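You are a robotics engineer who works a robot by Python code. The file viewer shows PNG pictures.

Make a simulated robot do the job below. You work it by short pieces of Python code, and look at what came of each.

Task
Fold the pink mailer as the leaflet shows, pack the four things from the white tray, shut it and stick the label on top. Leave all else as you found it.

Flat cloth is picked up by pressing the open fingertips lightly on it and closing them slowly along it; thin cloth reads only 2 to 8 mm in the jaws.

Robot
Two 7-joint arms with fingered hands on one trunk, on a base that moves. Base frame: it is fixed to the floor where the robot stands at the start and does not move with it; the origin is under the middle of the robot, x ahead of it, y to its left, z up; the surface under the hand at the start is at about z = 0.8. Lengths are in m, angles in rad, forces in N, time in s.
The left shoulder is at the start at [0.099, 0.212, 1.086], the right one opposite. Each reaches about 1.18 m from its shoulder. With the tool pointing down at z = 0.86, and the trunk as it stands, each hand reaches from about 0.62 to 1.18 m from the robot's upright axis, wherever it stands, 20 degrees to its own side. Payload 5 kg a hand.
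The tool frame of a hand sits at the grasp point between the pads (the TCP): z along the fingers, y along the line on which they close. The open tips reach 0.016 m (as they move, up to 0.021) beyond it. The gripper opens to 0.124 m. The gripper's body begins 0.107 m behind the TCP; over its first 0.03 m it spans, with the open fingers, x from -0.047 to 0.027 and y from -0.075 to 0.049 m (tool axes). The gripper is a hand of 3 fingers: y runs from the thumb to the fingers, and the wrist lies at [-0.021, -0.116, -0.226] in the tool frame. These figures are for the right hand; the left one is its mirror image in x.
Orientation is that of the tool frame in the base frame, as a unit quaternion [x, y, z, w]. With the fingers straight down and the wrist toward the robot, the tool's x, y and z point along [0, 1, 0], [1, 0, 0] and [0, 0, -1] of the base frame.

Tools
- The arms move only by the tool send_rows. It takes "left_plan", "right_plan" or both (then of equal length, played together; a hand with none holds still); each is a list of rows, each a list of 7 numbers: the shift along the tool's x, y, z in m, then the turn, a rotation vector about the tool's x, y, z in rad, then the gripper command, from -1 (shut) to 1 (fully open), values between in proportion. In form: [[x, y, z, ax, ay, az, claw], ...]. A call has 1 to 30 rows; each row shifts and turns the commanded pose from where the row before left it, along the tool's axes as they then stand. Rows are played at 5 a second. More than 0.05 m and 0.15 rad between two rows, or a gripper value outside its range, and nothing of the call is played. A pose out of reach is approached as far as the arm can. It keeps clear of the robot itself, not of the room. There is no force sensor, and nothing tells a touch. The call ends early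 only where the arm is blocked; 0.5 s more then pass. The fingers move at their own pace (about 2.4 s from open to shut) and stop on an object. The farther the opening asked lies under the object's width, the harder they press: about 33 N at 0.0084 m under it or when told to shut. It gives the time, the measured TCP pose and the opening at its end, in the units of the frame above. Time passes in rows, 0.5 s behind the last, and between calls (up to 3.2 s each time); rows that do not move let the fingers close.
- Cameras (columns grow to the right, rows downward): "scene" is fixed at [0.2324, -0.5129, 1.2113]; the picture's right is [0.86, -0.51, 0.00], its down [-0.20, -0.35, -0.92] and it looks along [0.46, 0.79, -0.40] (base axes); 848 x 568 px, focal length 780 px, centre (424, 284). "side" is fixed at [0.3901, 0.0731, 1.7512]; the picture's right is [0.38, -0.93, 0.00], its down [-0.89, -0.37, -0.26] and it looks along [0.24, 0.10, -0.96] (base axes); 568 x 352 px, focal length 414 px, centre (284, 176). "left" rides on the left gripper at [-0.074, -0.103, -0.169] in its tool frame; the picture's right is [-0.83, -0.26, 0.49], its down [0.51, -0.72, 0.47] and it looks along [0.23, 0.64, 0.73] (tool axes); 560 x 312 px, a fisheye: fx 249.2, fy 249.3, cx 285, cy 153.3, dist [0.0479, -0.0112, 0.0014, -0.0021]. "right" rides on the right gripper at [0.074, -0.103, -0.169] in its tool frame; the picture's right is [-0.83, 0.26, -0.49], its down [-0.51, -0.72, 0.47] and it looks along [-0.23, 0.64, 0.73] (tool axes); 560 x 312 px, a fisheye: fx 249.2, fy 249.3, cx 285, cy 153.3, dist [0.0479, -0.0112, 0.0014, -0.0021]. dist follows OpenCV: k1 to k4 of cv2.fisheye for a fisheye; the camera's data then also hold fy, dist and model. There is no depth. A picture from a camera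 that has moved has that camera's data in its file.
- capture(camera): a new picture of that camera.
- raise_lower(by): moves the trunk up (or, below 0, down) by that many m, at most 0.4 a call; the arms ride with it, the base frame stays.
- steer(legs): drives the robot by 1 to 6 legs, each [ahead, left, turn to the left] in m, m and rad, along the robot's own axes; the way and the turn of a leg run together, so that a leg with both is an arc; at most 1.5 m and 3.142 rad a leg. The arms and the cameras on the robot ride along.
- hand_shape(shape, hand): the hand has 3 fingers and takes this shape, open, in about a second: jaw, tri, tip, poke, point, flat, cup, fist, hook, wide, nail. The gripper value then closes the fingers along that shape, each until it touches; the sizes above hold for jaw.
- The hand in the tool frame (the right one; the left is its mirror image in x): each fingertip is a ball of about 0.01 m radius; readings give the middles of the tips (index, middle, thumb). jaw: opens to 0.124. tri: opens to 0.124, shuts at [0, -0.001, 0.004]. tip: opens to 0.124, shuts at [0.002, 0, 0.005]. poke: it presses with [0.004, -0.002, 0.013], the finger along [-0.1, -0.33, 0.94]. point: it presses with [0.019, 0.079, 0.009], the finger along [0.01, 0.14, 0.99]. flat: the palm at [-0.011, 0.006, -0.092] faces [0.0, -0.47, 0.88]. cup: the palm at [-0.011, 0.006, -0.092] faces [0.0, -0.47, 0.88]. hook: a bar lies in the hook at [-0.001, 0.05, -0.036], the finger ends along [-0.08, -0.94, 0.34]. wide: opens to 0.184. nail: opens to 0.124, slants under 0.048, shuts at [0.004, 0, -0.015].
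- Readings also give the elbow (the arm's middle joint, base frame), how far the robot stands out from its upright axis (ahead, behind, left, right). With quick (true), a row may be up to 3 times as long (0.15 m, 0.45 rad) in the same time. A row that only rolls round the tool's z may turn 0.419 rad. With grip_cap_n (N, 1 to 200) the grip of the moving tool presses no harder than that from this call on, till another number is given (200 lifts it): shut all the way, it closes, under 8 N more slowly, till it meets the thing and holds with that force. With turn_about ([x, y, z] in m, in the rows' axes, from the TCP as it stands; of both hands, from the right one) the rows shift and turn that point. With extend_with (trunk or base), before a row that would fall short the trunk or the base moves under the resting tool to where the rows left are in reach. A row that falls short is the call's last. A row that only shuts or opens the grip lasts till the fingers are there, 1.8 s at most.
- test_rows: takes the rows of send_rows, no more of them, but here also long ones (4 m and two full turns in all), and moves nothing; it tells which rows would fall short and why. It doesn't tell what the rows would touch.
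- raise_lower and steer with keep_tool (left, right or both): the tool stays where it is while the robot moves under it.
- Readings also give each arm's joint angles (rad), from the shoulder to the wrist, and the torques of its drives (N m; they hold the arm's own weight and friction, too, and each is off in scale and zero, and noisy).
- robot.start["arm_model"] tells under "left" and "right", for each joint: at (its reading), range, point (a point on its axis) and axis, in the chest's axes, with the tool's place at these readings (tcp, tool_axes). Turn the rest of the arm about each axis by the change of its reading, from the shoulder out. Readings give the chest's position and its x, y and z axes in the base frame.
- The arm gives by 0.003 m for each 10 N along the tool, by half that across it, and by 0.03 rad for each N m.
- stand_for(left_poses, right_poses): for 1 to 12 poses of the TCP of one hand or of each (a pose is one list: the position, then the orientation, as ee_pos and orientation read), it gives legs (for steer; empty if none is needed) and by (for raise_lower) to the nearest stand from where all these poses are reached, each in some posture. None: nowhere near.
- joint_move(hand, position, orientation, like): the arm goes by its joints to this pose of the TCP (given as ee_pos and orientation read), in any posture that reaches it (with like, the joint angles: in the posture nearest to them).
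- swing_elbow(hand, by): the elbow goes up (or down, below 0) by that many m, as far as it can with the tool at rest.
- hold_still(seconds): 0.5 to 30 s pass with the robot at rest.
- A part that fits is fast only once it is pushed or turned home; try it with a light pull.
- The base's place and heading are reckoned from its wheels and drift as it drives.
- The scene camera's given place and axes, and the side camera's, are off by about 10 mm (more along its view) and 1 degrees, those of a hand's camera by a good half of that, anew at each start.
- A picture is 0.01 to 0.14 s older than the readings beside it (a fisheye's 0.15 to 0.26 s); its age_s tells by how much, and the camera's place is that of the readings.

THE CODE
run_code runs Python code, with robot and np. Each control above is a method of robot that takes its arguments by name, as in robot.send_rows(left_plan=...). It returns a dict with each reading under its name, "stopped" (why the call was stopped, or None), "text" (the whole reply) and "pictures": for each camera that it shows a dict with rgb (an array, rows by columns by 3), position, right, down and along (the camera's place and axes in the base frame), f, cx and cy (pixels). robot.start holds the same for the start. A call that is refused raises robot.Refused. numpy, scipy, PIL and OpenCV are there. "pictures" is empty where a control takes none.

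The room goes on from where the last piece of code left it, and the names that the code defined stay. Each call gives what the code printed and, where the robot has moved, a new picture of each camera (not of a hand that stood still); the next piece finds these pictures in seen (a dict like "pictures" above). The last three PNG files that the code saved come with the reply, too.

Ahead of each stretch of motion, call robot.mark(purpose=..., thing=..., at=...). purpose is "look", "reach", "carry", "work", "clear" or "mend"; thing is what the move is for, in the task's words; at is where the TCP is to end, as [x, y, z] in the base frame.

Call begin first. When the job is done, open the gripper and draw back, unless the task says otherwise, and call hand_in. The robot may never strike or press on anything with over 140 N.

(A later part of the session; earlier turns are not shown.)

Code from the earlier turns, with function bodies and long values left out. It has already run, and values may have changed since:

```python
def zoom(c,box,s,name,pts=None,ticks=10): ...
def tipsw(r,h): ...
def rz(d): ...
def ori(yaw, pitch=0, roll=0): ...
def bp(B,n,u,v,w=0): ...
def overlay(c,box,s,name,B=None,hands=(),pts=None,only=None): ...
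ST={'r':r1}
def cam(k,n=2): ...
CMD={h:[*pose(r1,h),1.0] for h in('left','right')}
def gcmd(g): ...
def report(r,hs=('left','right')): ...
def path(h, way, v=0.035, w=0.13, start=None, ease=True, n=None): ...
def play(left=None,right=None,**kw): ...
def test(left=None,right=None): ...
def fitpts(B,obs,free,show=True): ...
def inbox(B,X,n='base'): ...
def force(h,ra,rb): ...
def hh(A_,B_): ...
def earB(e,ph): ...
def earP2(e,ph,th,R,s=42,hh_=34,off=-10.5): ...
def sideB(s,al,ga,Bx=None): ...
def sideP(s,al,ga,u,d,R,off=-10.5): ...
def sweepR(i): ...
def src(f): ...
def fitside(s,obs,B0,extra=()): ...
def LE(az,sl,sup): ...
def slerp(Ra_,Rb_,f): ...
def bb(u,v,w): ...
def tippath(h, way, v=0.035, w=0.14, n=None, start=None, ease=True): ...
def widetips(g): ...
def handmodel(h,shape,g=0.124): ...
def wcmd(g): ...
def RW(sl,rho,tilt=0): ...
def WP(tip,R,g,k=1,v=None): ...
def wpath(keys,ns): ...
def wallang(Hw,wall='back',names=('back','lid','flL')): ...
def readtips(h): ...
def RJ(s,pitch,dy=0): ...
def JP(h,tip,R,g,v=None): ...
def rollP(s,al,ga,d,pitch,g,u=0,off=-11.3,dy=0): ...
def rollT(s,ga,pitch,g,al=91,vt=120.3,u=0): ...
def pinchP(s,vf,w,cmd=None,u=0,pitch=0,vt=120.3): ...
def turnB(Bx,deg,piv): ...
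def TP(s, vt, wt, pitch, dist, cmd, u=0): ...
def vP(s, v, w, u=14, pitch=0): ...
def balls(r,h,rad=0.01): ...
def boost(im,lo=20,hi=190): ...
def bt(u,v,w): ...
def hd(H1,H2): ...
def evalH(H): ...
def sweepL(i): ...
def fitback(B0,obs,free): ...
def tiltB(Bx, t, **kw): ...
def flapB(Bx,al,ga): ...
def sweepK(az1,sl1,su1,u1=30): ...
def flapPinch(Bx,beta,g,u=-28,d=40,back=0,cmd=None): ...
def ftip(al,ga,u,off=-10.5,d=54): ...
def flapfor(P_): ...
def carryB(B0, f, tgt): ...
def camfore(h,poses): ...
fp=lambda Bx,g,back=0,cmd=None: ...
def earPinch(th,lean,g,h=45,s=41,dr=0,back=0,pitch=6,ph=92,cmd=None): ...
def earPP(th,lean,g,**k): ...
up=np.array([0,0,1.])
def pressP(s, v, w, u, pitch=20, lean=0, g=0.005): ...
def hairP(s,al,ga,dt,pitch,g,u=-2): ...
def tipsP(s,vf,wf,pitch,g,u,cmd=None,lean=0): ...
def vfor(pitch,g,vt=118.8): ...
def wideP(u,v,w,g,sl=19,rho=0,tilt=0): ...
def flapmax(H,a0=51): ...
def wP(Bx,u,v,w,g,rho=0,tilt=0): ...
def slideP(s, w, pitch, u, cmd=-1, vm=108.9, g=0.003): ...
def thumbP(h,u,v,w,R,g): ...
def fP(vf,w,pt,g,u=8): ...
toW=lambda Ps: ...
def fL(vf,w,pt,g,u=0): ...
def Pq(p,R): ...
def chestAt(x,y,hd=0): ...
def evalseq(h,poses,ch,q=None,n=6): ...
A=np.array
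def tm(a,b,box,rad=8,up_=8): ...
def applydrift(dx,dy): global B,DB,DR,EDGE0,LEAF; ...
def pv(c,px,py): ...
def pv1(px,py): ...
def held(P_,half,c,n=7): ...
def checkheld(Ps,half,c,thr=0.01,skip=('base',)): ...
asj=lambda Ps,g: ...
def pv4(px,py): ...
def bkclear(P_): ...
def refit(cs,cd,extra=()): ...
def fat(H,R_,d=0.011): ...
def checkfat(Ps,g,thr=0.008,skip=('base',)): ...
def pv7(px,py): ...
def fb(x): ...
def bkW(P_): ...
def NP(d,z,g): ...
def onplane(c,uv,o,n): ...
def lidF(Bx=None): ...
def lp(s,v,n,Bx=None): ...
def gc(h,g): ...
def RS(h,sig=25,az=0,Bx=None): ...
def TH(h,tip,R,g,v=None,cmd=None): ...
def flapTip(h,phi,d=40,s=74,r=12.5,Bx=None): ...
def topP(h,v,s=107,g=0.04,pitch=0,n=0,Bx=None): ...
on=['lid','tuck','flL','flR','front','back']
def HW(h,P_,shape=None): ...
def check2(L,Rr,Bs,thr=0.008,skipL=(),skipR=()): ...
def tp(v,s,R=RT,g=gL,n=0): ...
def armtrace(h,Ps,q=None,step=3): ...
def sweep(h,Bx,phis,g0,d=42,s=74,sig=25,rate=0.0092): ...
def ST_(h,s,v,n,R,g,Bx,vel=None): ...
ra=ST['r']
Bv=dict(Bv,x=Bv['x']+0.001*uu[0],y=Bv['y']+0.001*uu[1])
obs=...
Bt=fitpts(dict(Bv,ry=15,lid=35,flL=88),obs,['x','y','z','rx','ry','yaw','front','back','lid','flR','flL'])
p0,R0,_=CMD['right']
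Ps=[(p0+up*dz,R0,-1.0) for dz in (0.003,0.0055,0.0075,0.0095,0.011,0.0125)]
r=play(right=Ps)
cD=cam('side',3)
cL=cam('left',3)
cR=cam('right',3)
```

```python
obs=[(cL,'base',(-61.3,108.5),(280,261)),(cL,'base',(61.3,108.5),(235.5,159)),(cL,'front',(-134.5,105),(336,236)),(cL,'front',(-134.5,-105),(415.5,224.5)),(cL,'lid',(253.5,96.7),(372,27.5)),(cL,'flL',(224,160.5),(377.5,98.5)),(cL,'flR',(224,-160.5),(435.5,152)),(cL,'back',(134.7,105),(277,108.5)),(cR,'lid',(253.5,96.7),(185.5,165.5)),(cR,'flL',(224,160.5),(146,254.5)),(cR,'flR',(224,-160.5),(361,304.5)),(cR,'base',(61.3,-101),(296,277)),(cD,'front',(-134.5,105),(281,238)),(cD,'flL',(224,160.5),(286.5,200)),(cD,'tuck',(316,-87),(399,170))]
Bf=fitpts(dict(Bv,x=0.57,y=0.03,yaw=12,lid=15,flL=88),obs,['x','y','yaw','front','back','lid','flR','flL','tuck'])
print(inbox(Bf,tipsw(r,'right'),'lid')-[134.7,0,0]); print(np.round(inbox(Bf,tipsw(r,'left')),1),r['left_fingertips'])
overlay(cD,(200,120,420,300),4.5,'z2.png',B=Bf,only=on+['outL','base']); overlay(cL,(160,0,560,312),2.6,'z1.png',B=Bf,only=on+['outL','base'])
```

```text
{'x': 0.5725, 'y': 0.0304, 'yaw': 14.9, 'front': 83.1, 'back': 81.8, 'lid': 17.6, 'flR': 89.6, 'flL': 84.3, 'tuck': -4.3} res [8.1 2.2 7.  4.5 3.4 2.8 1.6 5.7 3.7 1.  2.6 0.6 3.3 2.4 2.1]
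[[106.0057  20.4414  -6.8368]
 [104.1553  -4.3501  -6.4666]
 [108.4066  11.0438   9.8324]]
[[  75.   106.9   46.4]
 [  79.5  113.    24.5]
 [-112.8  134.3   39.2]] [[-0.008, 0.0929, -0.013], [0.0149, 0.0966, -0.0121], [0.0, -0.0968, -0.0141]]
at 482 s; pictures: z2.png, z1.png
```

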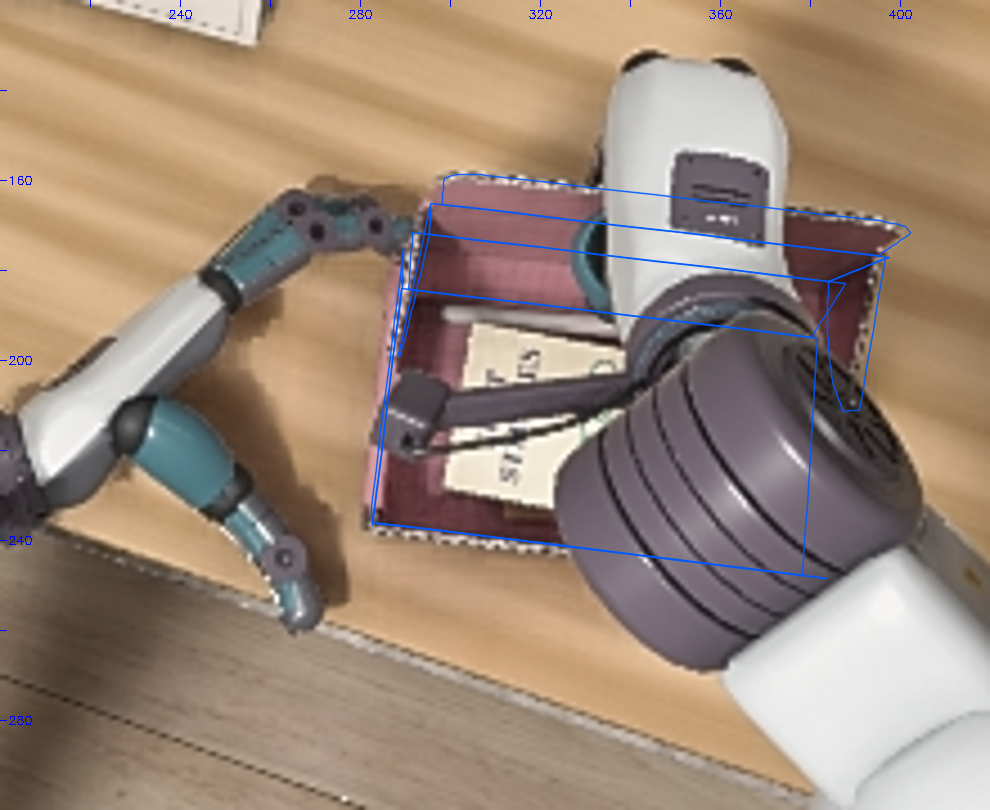

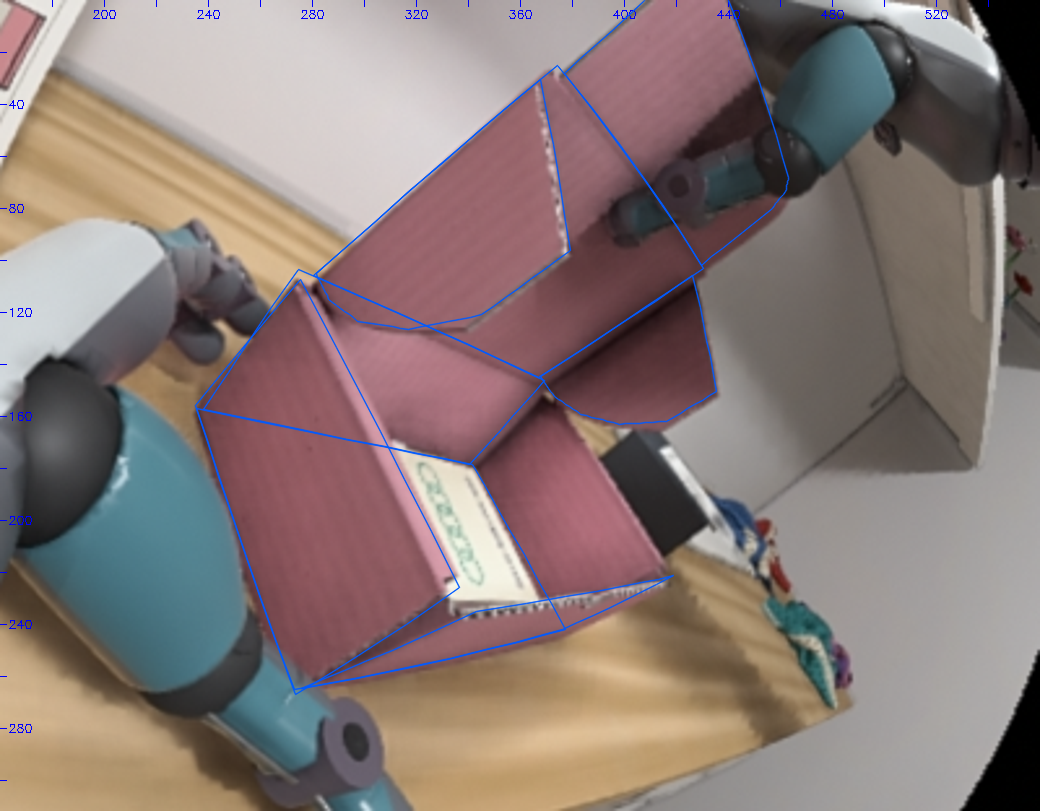

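```python
Bt=fitpts(Bf,obs,['x','y','z','rx','ry','yaw','front','back','lid','flR','flL','tuck'])
zoom(cL,(220,90,430,280),5,'z1.png'); zoom(cR,(110,190,340,312),4.5,'z2.png'); overlay(cL,(220,90,430,280),5,'z3.png',B=Bt,only=on+['outL','base','topL'])
```

```text
{'x': 0.5752, 'y': 0.028, 'z': 0.7994, 'rx': -0.8, 'ry': 0.2, 'yaw': 14.9, 'front': 81.9, 'back': 85.5, 'lid': 12.2, 'flR': 91.7, 'flL': 83.5, 'tuck': -1.1} res [8.5 0.8 3.9 4.4 1.  1.5 2.8 2.4 4.6 1.  2.  1.1 4.1 2.5 1.7]
at 482 s; pictures: z1.png, z2.png, z3.png
```

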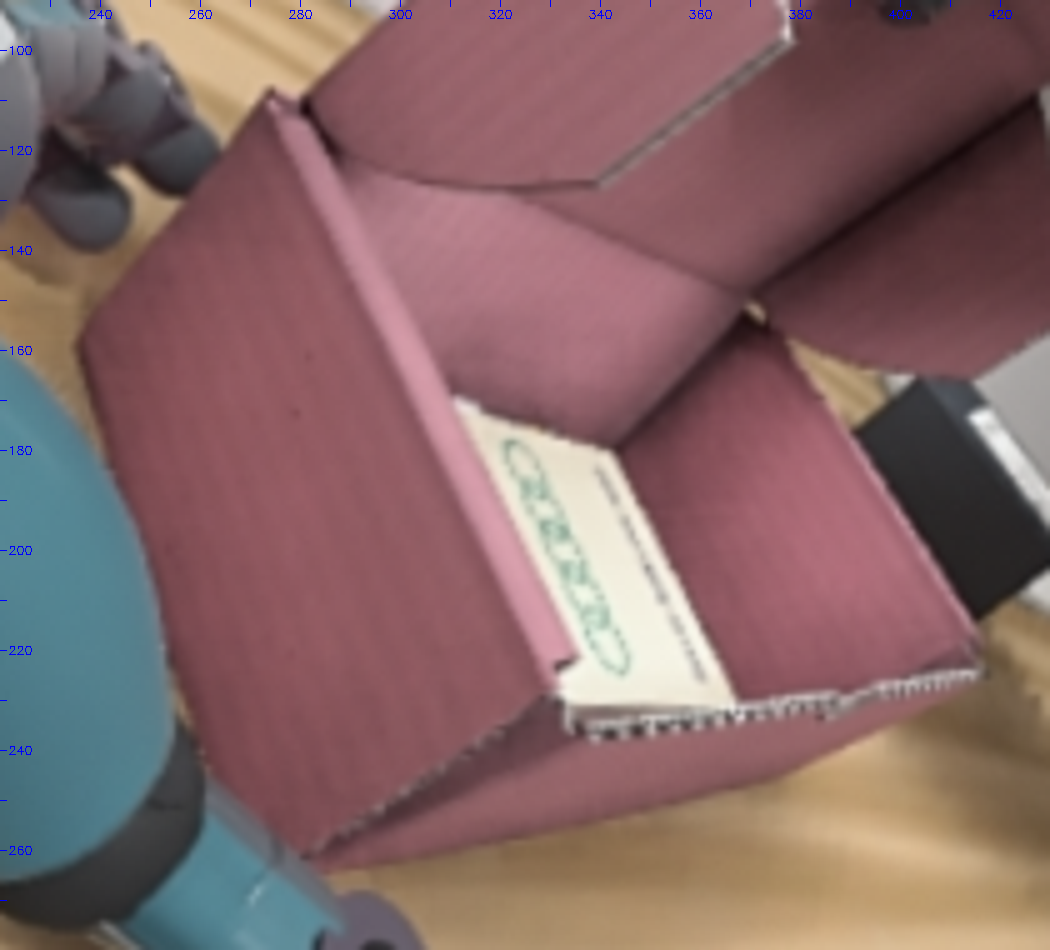

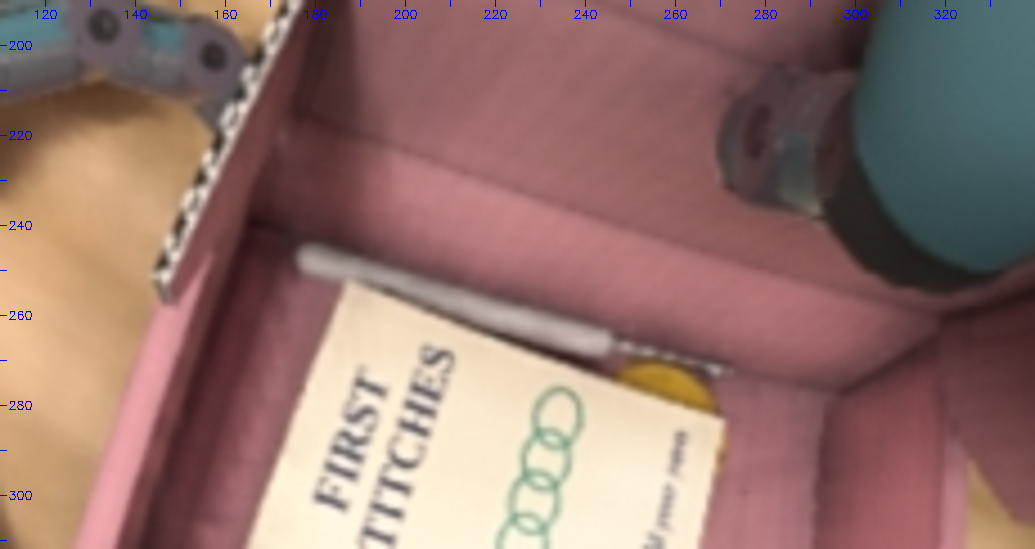

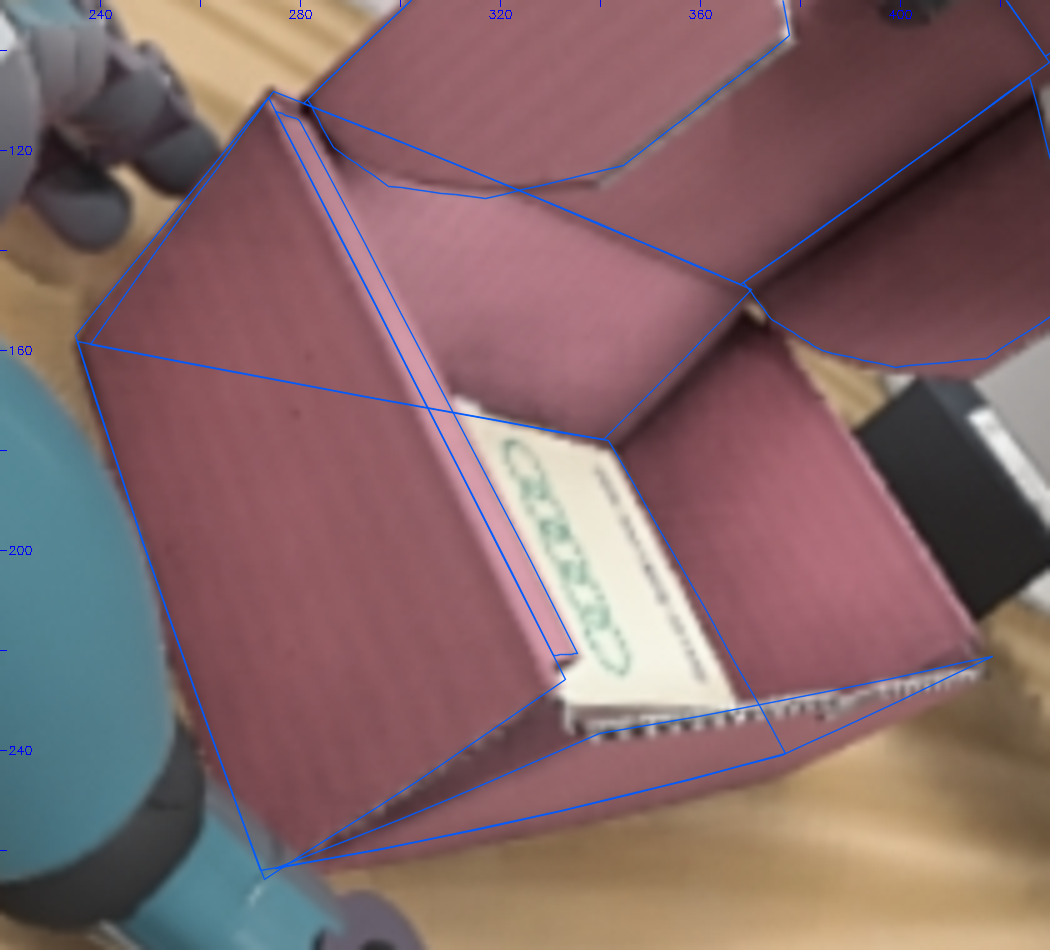

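```python
Bf=fitpts(Bf,obs[1:],['x','y','yaw','front','back','lid','flR','flL','tuck']); B=dict(Bf); uu=rz(B['yaw'])@A([1,0,0]); vv=rz(B['yaw'])@A([0,1,0])
Rw=RW(19,0,0); print(inbox(B,CMD['left'][0]))
way=[(bb(-1,118,35),Rw,wcmd(0.172),0.008),(bb(-1.5,91,34),Rw,wcmd(0.168),0.010)]
Ps=path('left',way)
check2(Ps,None,B,thr=0.010)
robot.mark(purpose='reach',thing='left end of the pink mailer',at=[float(v) for v in Ps[-1][0]])
r=play(left=Ps,grip_cap_n=8)
print(np.round(inbox(B,tipsw(r,'left')),1))
cD=cam('side',3); cL=cam('left',3); cR=cam('right',3)
overlay(cD,(200,120,420,300),4.5,'z2.png',B=B,only=on+['outL','base']); overlay(cL,(160,0,560,312),2.6,'z1.png',B=B,only=on+['outL','base'])
```

```text
{'x': 0.5694, 'y': 0.0313, 'yaw': 14.6, 'front': 84.9, 'back': 80.3, 'lid': 18.9, 'flR': 88.3, 'flL': 85.7, 'tuck': -4.8} res [1.1 5.7 4.3 3.5 2.8 1.1 6.2 3.2 1.  3.6 2.4 2.7 2.4 1.3]
[-14.7748 107.9353  34.    ]
left 6 {'index/back': (4.1, 0), 'index/ebL': (4.1, 0), 'index/outL': (9.5, 0)}
   q range [ 0.92  0.28  0.02  1.88  0.95 -1.07  0.76] [ 0.93  0.33  0.05  1.91  1.1  -1.03  0.85]
right 6 {'index/lid': (1.2, 0), 'index/tuck': (5.6, 0), 'middle/lid': (-0.7, 0), 'middle/tuck': (4.2, 0), 'thumb/lid': (-3.5, 0), 'thumb/tuck': (-0.7, 0)}
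   q range [ 2.25  0.39 -1.41  1.54  1.   -1.31  1.06] [ 2.25  0.39 -1.41  1.54  1.   -1.3   1.06]
camfore 112 112
left p [0.5452 0.1175 0.8351] err mm [ 0.1 -1.5 -0.7] deg [ 0.1  0.1 -0.2] w 0.1693 q [ 0.93  0.28  0.02  1.9   0.96 -1.02  0.85] tq [26.38, 8.46, 7.47, 13.46, 0.44, 1.8, -0.2]
t 484.2 stopped None chest [-0.1883, -0.0139, 1.0987]
[[ 91.4  97.6  45.4]
 [ 92.  103.9  22.7]
 [-98.5 101.3  37.7]]
at 484 s; pictures: scene, left, side, z2.png, z1.png
```

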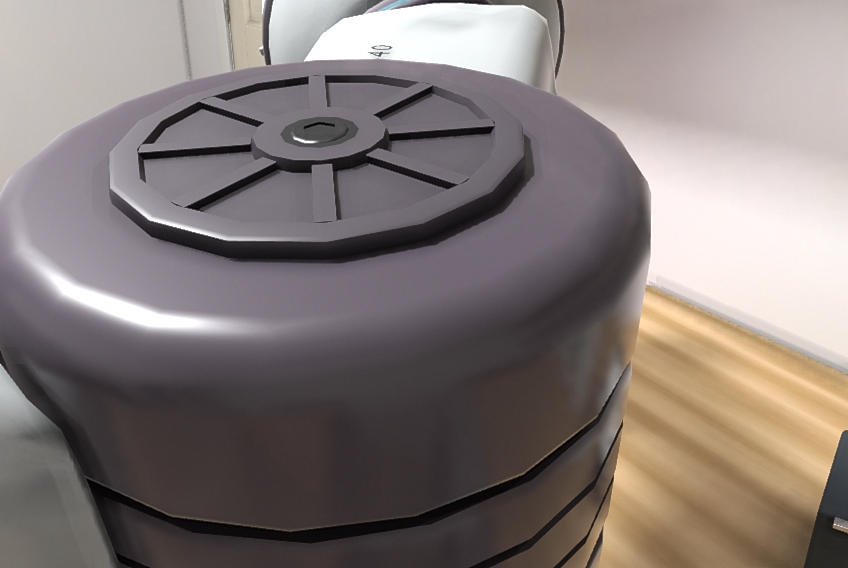

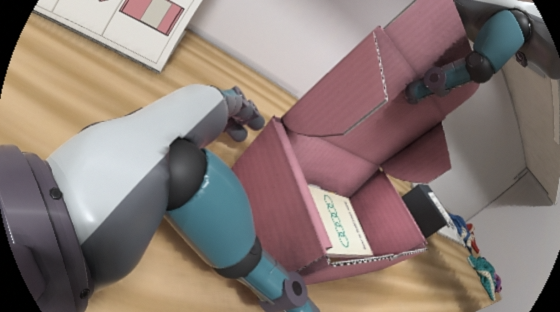

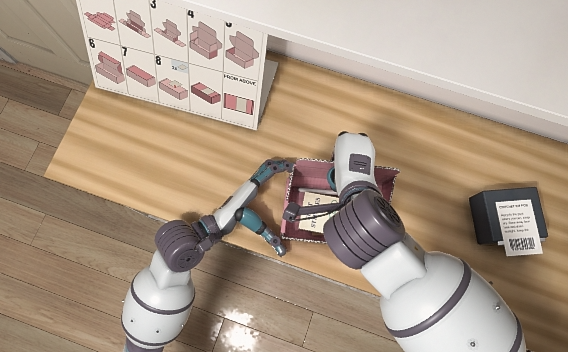

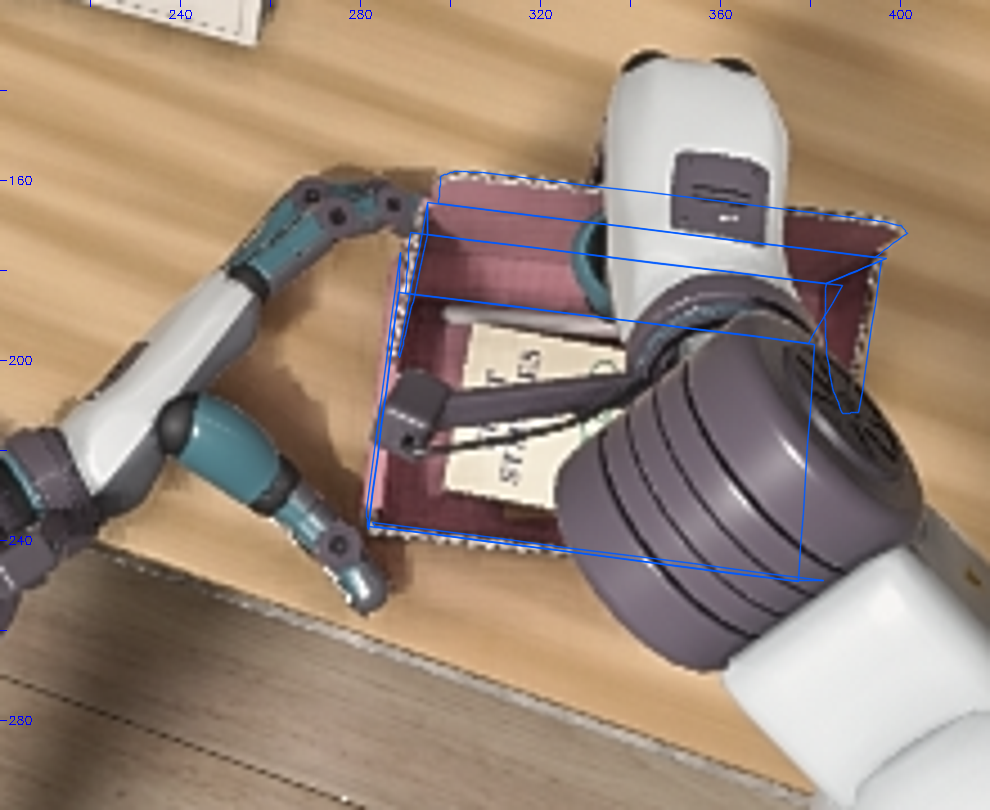

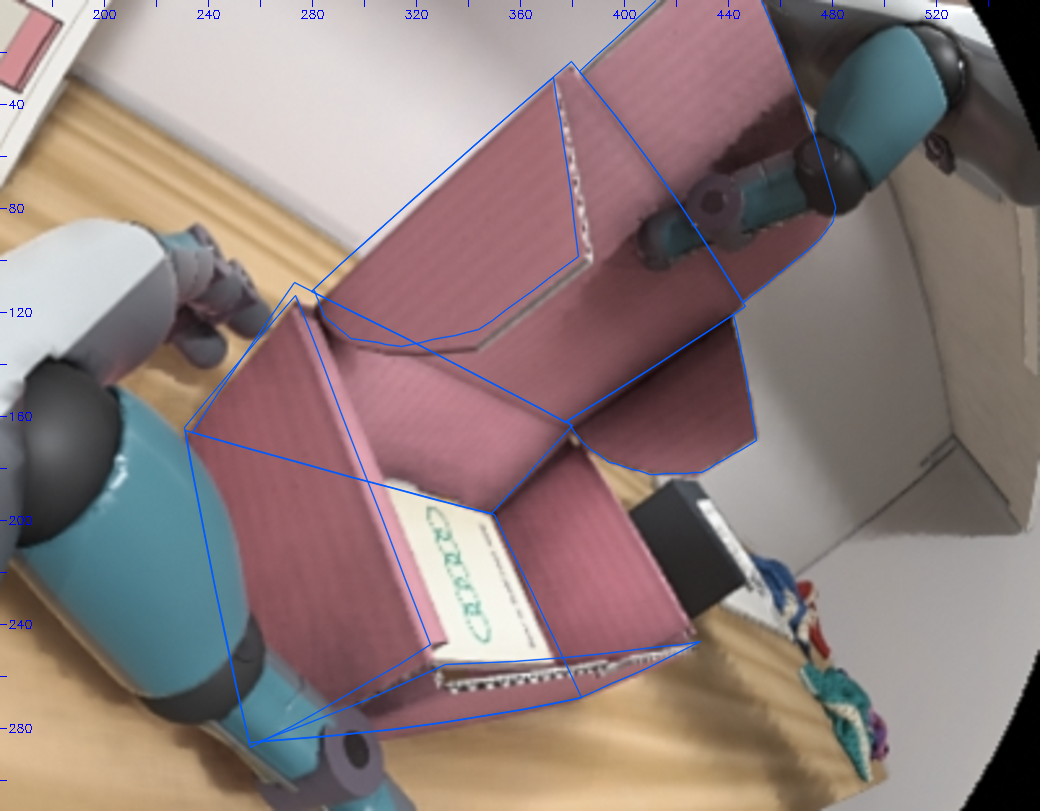

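```python
pS=bb(-1,87,34)
Ps=[(bb(-1.2,89,34),Rw,wcmd(0.158)),(pS,Rw,wcmd(0.148)),(pS,Rw,wcmd(0.11)),(pS,Rw,wcmd(0.11))]
rb=ST['r']
r=play(left=Ps,grip_cap_n=8)
print(np.round(inbox(B,tipsw(r,'left')),1),force('left',rb,r),force('right',ra,r))
cD=cam('side',3); cL=cam('left',3); cR=cam('right',3)
overlay(cD,(200,120,420,300),4.5,'z2.png',B=B,only=on+['outL','base']); overlay(cL,(160,0,560,312),2.6,'z1.png',B=B,only=on+['outL','base'])
```

```text
left p [0.546  0.1157 0.8354] err mm [-0.6  0.4 -0.4] deg [-0.   0.   0.2] w 0.1316 q [ 0.93  0.27  0.01  1.9   0.94 -1.02  0.86] tq [25.54, 6.93, 4.93, 12.99, 0.72, 1.44, -0.36]
t 486.5 stopped None chest [-0.1887, -0.014, 1.0988]
[[ 74.8  83.3  42.1]
 [ 70.4  89.2  17.8]
 [-77.   87.   34.5]] [-2.1  3.7  1.1] [ 0.5 -1.6  1.7]
at 487 s; pictures: scene, left, side, z2.png, z1.png
```

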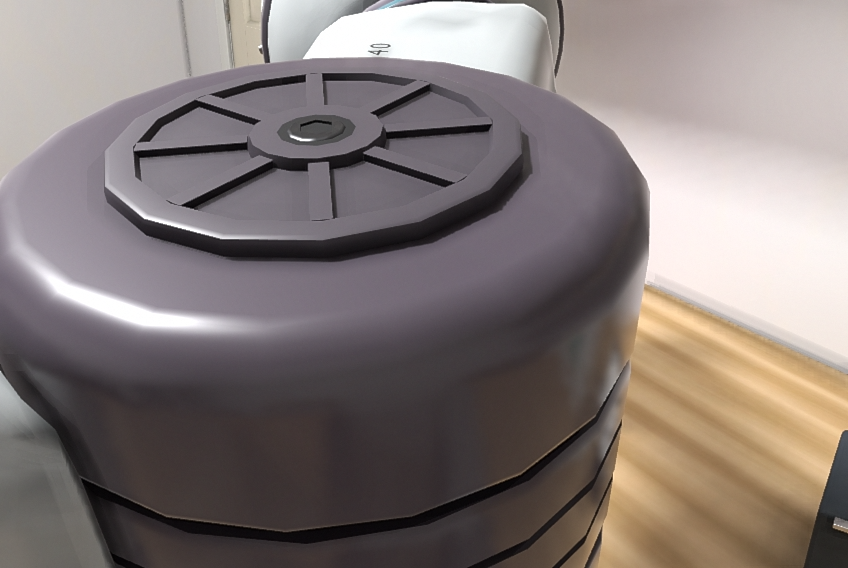

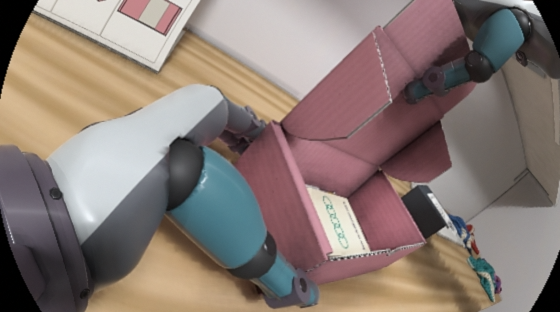

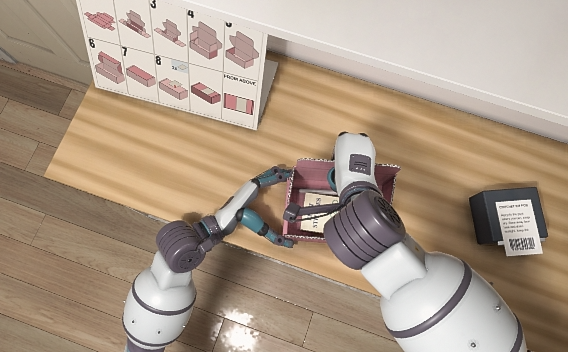

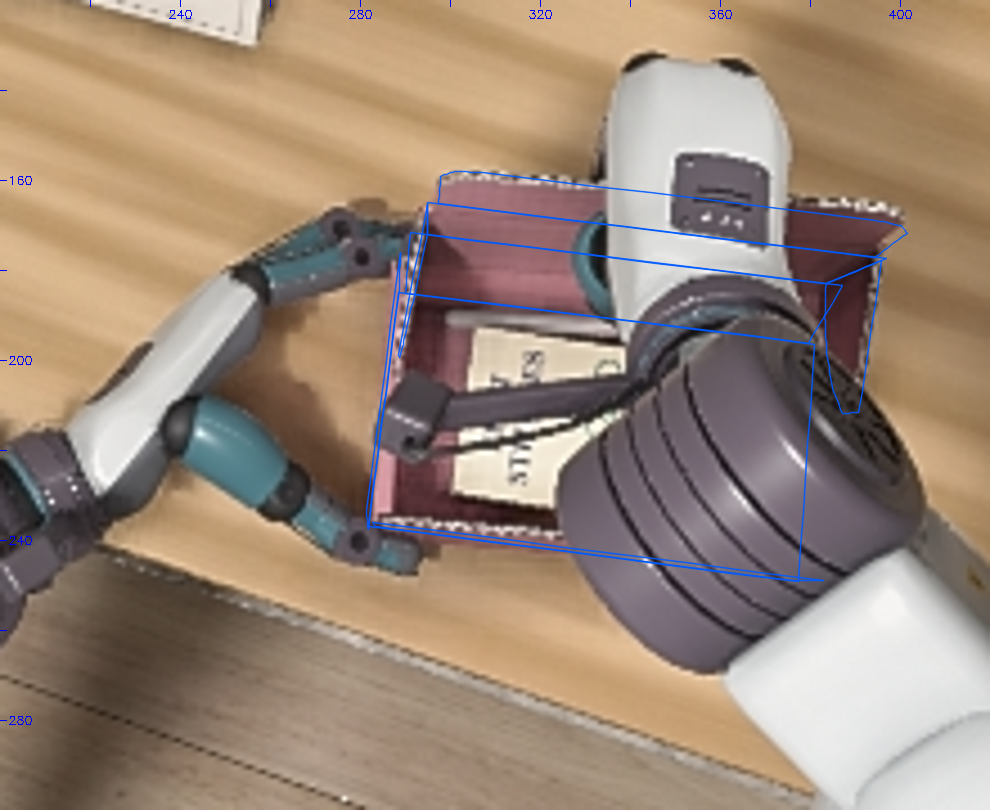

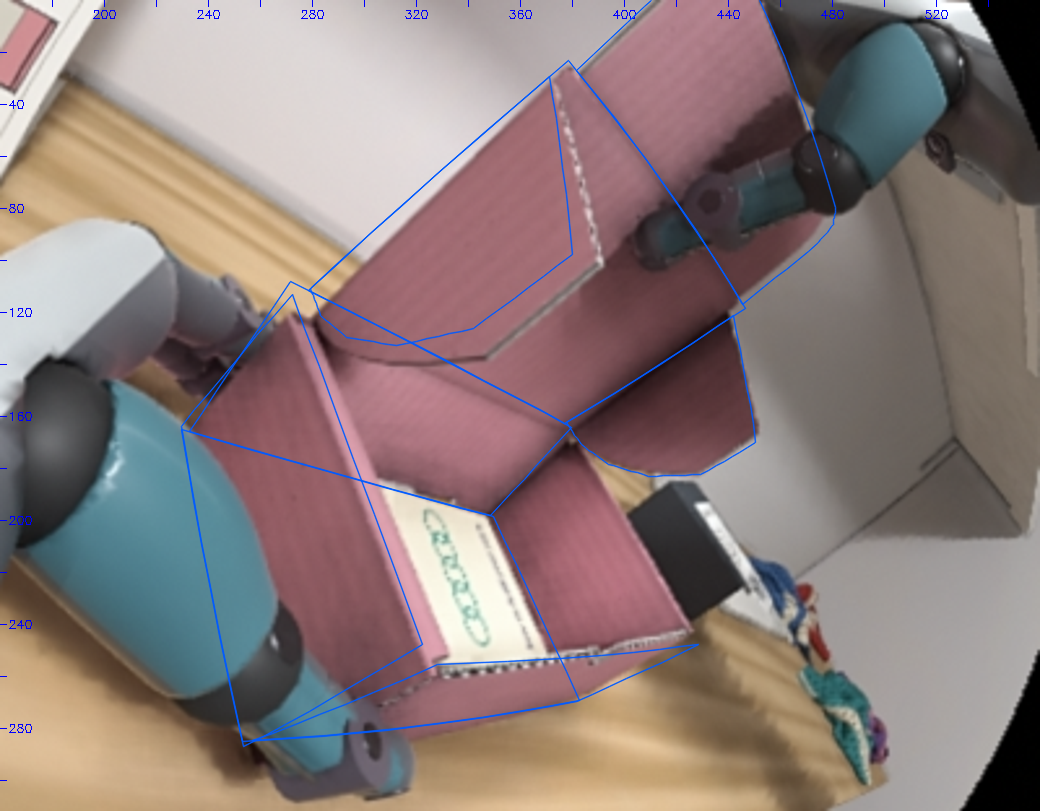

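```python
zoom(cR,(110,110,400,312),3.6,'z2.png'); zoom(cL,(260,10,480,290),3.8,'z1.png'); zoom(cD,(270,145,410,255),7,'z3.png')
```

```text
at 487 s; pictures: z2.png, z1.png, z3.png
```

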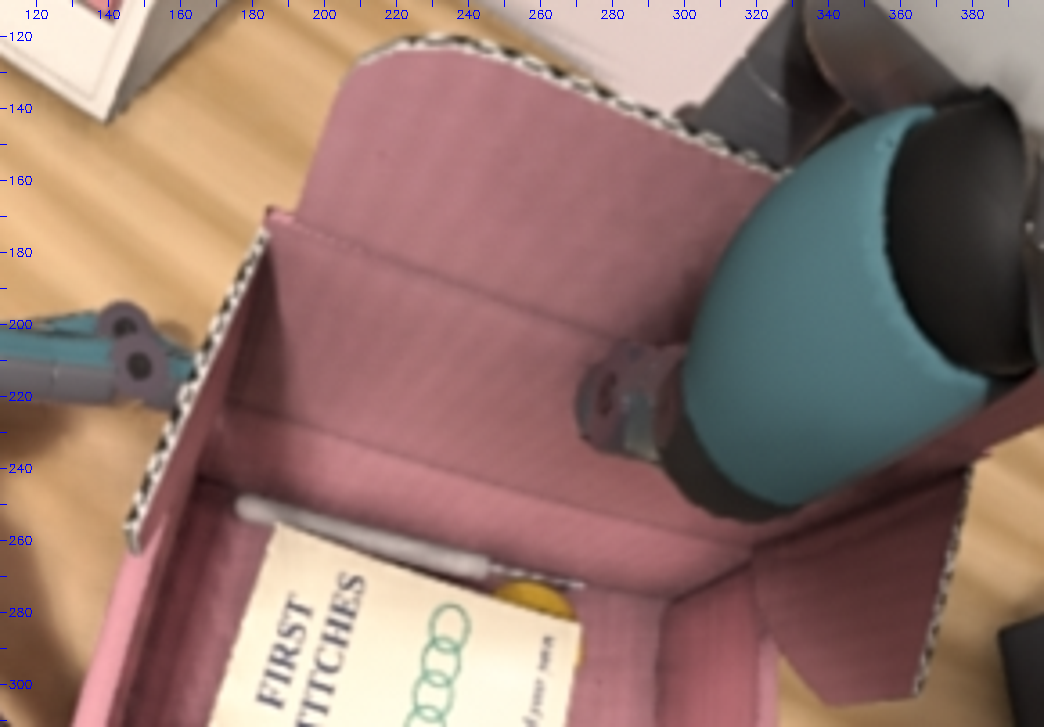

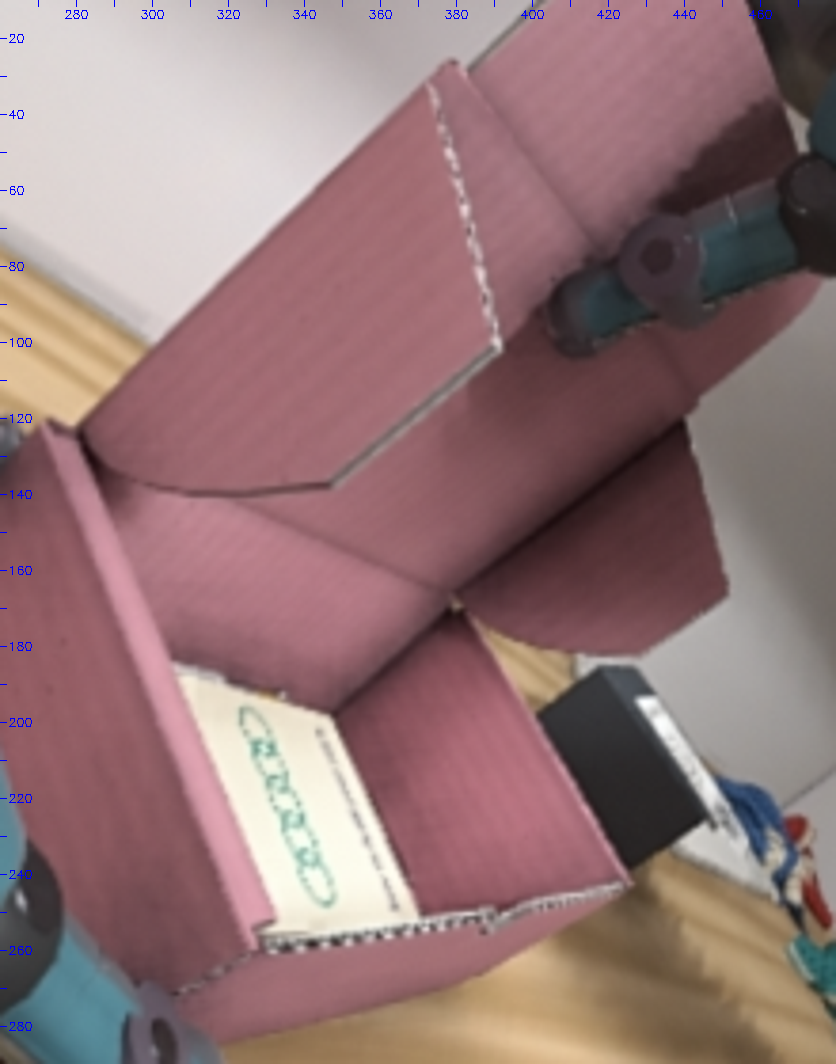

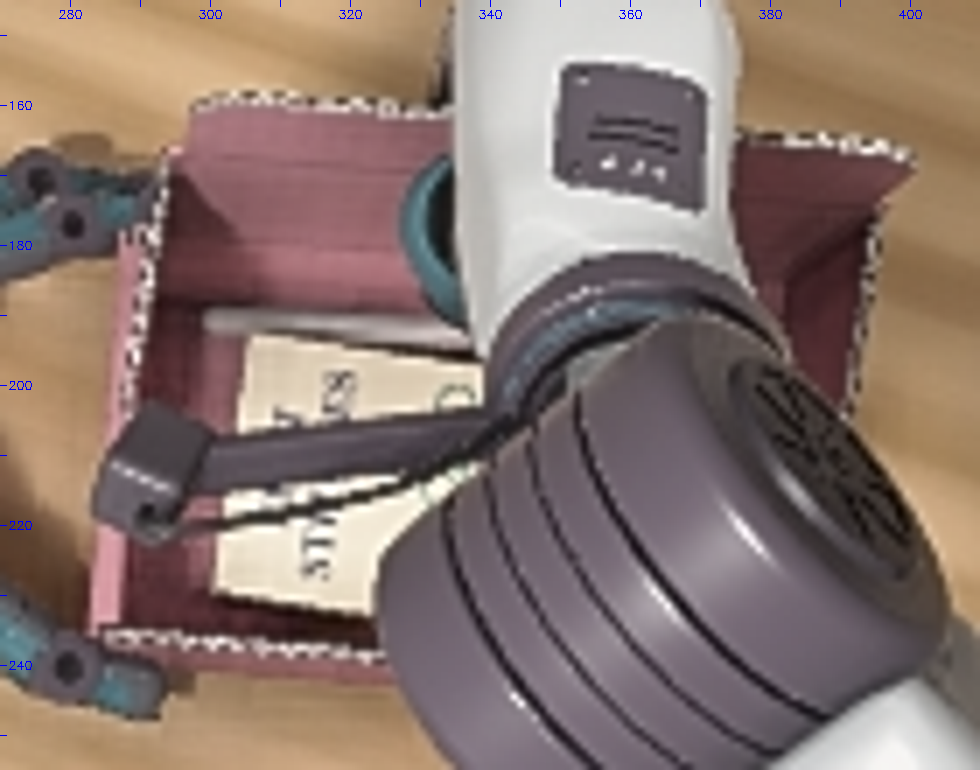

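```python
obs=[(cL,'front',(-134.5,105),(328.5,259)),(cL,'front',(-134.5,-105),(425.5,242.5)),(cL,'outL',(-63,182),(326,261)),(cL,'outL',(63,182),(272.5,121)),(cL,'lid',(253.5,96.7),(379,26)),(cL,'flL',(224,160.5),(391,101.5)),(cL,'flL',(192,160.5),(346.5,137.5)),(cL,'flR',(224,-160.5),(451.5,165.5)),(cL,'lid',(134.7,-96.7),(379,166)),(cL,'lid',(253.5,-96.7),(443,116)),
(cR,'lid',(253.5,96.7),(185,168)),(cR,'flL',(224,160.5),(146,256)),(cR,'flR',(224,-160.5),(365,302)),(cR,'base',(61.3,-101),(295.5,275)),(cR,'base',(61.3,101),(165,243)),(cR,'lid',(253.5,-96.7),(385,236)),
(cD,'front',(-134.5,105),(283.5,235.5)),(cD,'lid',(253.5,96.7),(294.5,166.5)),(cD,'tuck',(316,-87),(400.5,167.5)),(cD,'flL',(224,160.5),(288.5,201))]
Bf=fitpts(B,obs,['x','y','yaw','front','back','lid','flR','flL','tuck'])
Bt=fitpts(Bf,obs,['x','y','z','rx','ry','yaw','front','back','lid','flR','flL','tuck'])
for Bx in (Bf,Bt): print(inbox(Bx,tipsw(r,'right'),'lid')-[134.7,0,0],np.round(inbox(Bx,tipsw(r,'left')),1))
print(r['right_elbow'])
```

```text
{'x': 0.5657, 'y': 0.0297, 'yaw': 16.8, 'front': 90.2, 'back': 80.0, 'lid': 17.1, 'flR': 87.5, 'flL': 86.7, 'tuck': -3.0} res [4.3 1.4 4.3 3.  3.3 2.9 8.  1.7 4.5 1.5 3.3 3.4 2.7 4.  2.6 1.7 1.3 0.7 0.9 0.6]
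{'x': 0.5702, 'y': 0.0267, 'z': 0.7981, 'rx': -0.7, 'ry': -0.7, 'yaw': 17.2, 'front': 89.5, 'back': 84.6, 'lid': 9.4, 'flR': 91.1, 'flL': 84.1, 'tuck': 1.2} res [0.1 0.7 0.4 0.8 1.3 3.3 6.3 0.2 2.1 1.2 4.1 3.3 1.6 2.  0.6 0.4 2.6 0.3 0.6 0.2]
[[107.5223  16.839   -6.7734]
 [105.7872  -7.939   -5.6681]
 [109.3082   8.0019  10.2752]] [[ 81.9  80.8  42.1]
 [ 77.8  86.8  17.8]
 [-69.6  90.4  34.5]]
[[109.8109  18.3308  -5.8776]
 [107.7451  -6.4161  -4.6515]
 [110.7783   9.6168  11.3   ]] [[ 79.6  83.8  46. ]
 [ 75.3  90.2  21.8]
 [-71.9  94.6  40.2]]
[0.2779, -0.3783, 1.1162]
at 487 s; pictures: none, as the robot has not moved
```

```python
B=dict(Bt,rx=0,ry=0,z=0.7995,x=Bt['x']-0.001,back=84.5,lid=10,tuck=0); uu=rz(B['yaw'])@A([1,0,0]); vv=rz(B['yaw'])@A([0,1,0])
print(inbox(B,tipsw(ST['r'],'right'),'lid')-[134.7,0,0])
B1=dict(B,lid=-4.5)
def tuckP(Bx,phi,pitch,g,r_=20,v=14,dz=0.0):
    R=ori(Bx['yaw'],pitch); X=bp(dict(Bx,tuck=phi),'tuck',253.5+r_,v,0)
    return (X-R@A([0,-0.002,0.005])-up*dz,R,gcmd(g))
p,R,_=CMD['right']
Pa=[(p+up*0.002,R,gcmd(0.012))]; Pa+=path('right',[tuckP(B1,0,-4,0.014)],start=Pa[0],v=0.011)
Pa+=[(Pa[-1][0],Pa[-1][1],-1.0)]
pit=np.r_[-1,np.linspace(5,86,12),90]
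phi=np.maximum(0,pit+10-np.interp(pit,[-4,20],[6,19]))
Pb=[tuckP(B1,f,p_,0,dz=0.0015) for f,p_ in zip(phi,pit)]
print(len(Pa),np.round(phi))
check2(None,Pb,[dict(B1,tuck=f) for f in phi],thr=0.012,skipL=('back','front','ebL','efL','outL','inL'),skipR=('tuck',)); test(right=Pa+Pb); armtrace('right',Pa+Pb,step=5)
```

```text
[[108.972   20.266   -5.4017]
 [107.2022  -4.5053  -4.2056]
 [109.9921  11.5473  11.7704]]
7 [ 1.  4.  8. 11. 18. 25. 33. 40. 48. 55. 62. 70. 77. 81.]
left 14 {'index/lid': (11.5, 0), 'index/topL': (10.1, 0), 'middle/table': (8.0, 0), 'middle/base': (9.8, 0)}
   q range [ 0.93  0.28  0.    1.9   0.94 -1.02  0.86] [ 0.93  0.29  0.01  1.9   0.95 -1.01  0.87]
right 14 {'index/lid': (11.7, 0), 'thumb/lid': (6.7, 3)}
   q range [ 1.66  0.28 -1.37  1.28 -1.23 -1.32  0.7 ] [ 2.29  0.53 -1.28  1.86  1.19 -0.91  2.  ]
camfore 112 112
every row is in reach
right fingertips at the last pose, as now bent (base frame): [[0.629, 0.069, 1.0], [0.637, 0.045, 1.004], [0.631, 0.057, 0.985]]
0 elbow [ 0.28  -0.378  1.117] wrist [0.49  0.003 1.198] dcam 0.164 [ 2.25  0.39 -1.41  1.54  1.   -1.3   1.06]
5 elbow [ 0.294 -0.315  1.141] wrist [0.567 0.018 1.247] dcam 0.212 [ 2.3   0.25 -1.37  1.22  1.23 -1.36  0.66]
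10 elbow [ 0.276 -0.392  1.099] wrist [ 0.479 -0.009  1.187] dcam 0.162 [ 2.21  0.42 -1.38  1.59  0.81 -1.13  0.97]
15 elbow [ 0.239 -0.44   0.969] wrist [ 0.401 -0.033  1.036] dcam 0.238 [ 1.9   0.53 -1.31  1.86 -0.18 -0.97  1.41]
20 elbow [ 0.208 -0.418  0.87 ] wrist [ 0.418 -0.028  0.881] dcam 0.328 [ 1.66  0.48 -1.31  1.71 -1.23 -0.97  2.  ]
at 487 s; pictures: scene, side
```

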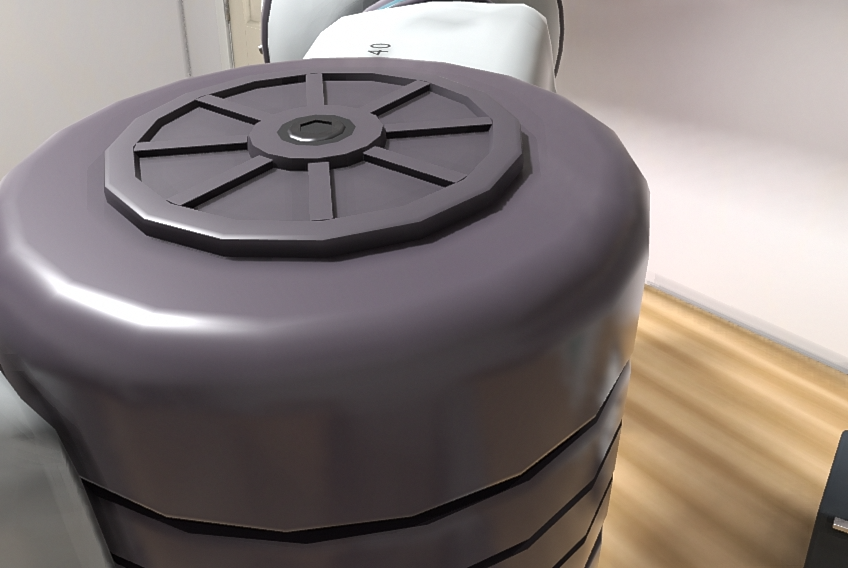

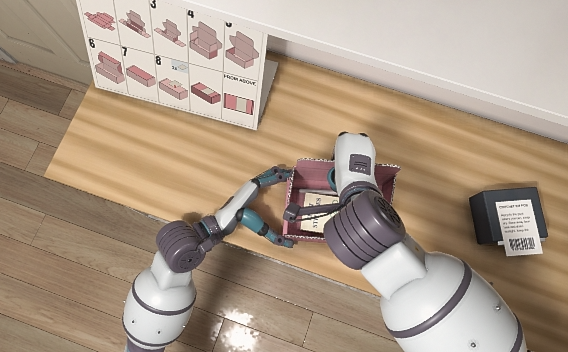

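```python
robot.mark(purpose='reach',thing='tuck of the pink mailer',at=[float(v) for v in Pa[-1][0]])
r=play(right=Pa); ra=r
print(r['right_fingertips'],inbox(B1,tipsw(r,'right'),'lid')-[134.7,0,0])
cD=cam('side',2); cL=cam('left',2); cR=cam('right',2)
overlay(cL,(160,0,560,312),2.6,'z1.png',B=B1,only=on+['outL']); overlay(cR,(110,80,420,312),3.2,'z2.png',B=B1,only=on)
```

```text
right p [0.6552 0.0672 1.0143] err mm [-0.4 -0.9  0.2] deg [-0.   0.3  0.2] w 0.0027 q [ 2.31  0.26 -1.39  1.22  1.25 -1.35  0.66] tq [73.83, 0.68, 19.56, 0.03, -0.45, 1.08, -0.02]
t 489.6 stopped None chest [-0.189, -0.0134, 1.0986]
[[0.0077, 0.0027, 0.0033], [-0.0155, 0.003, 0.0031], [0.0017, -0.0142, 0.0019]] [[141.0536  20.9864  -3.776 ]
 [141.26    -2.2128  -4.1304]
 [140.772   14.9314  13.16  ]]
at 490 s; pictures: scene, right, side, z1.png, z2.png
```

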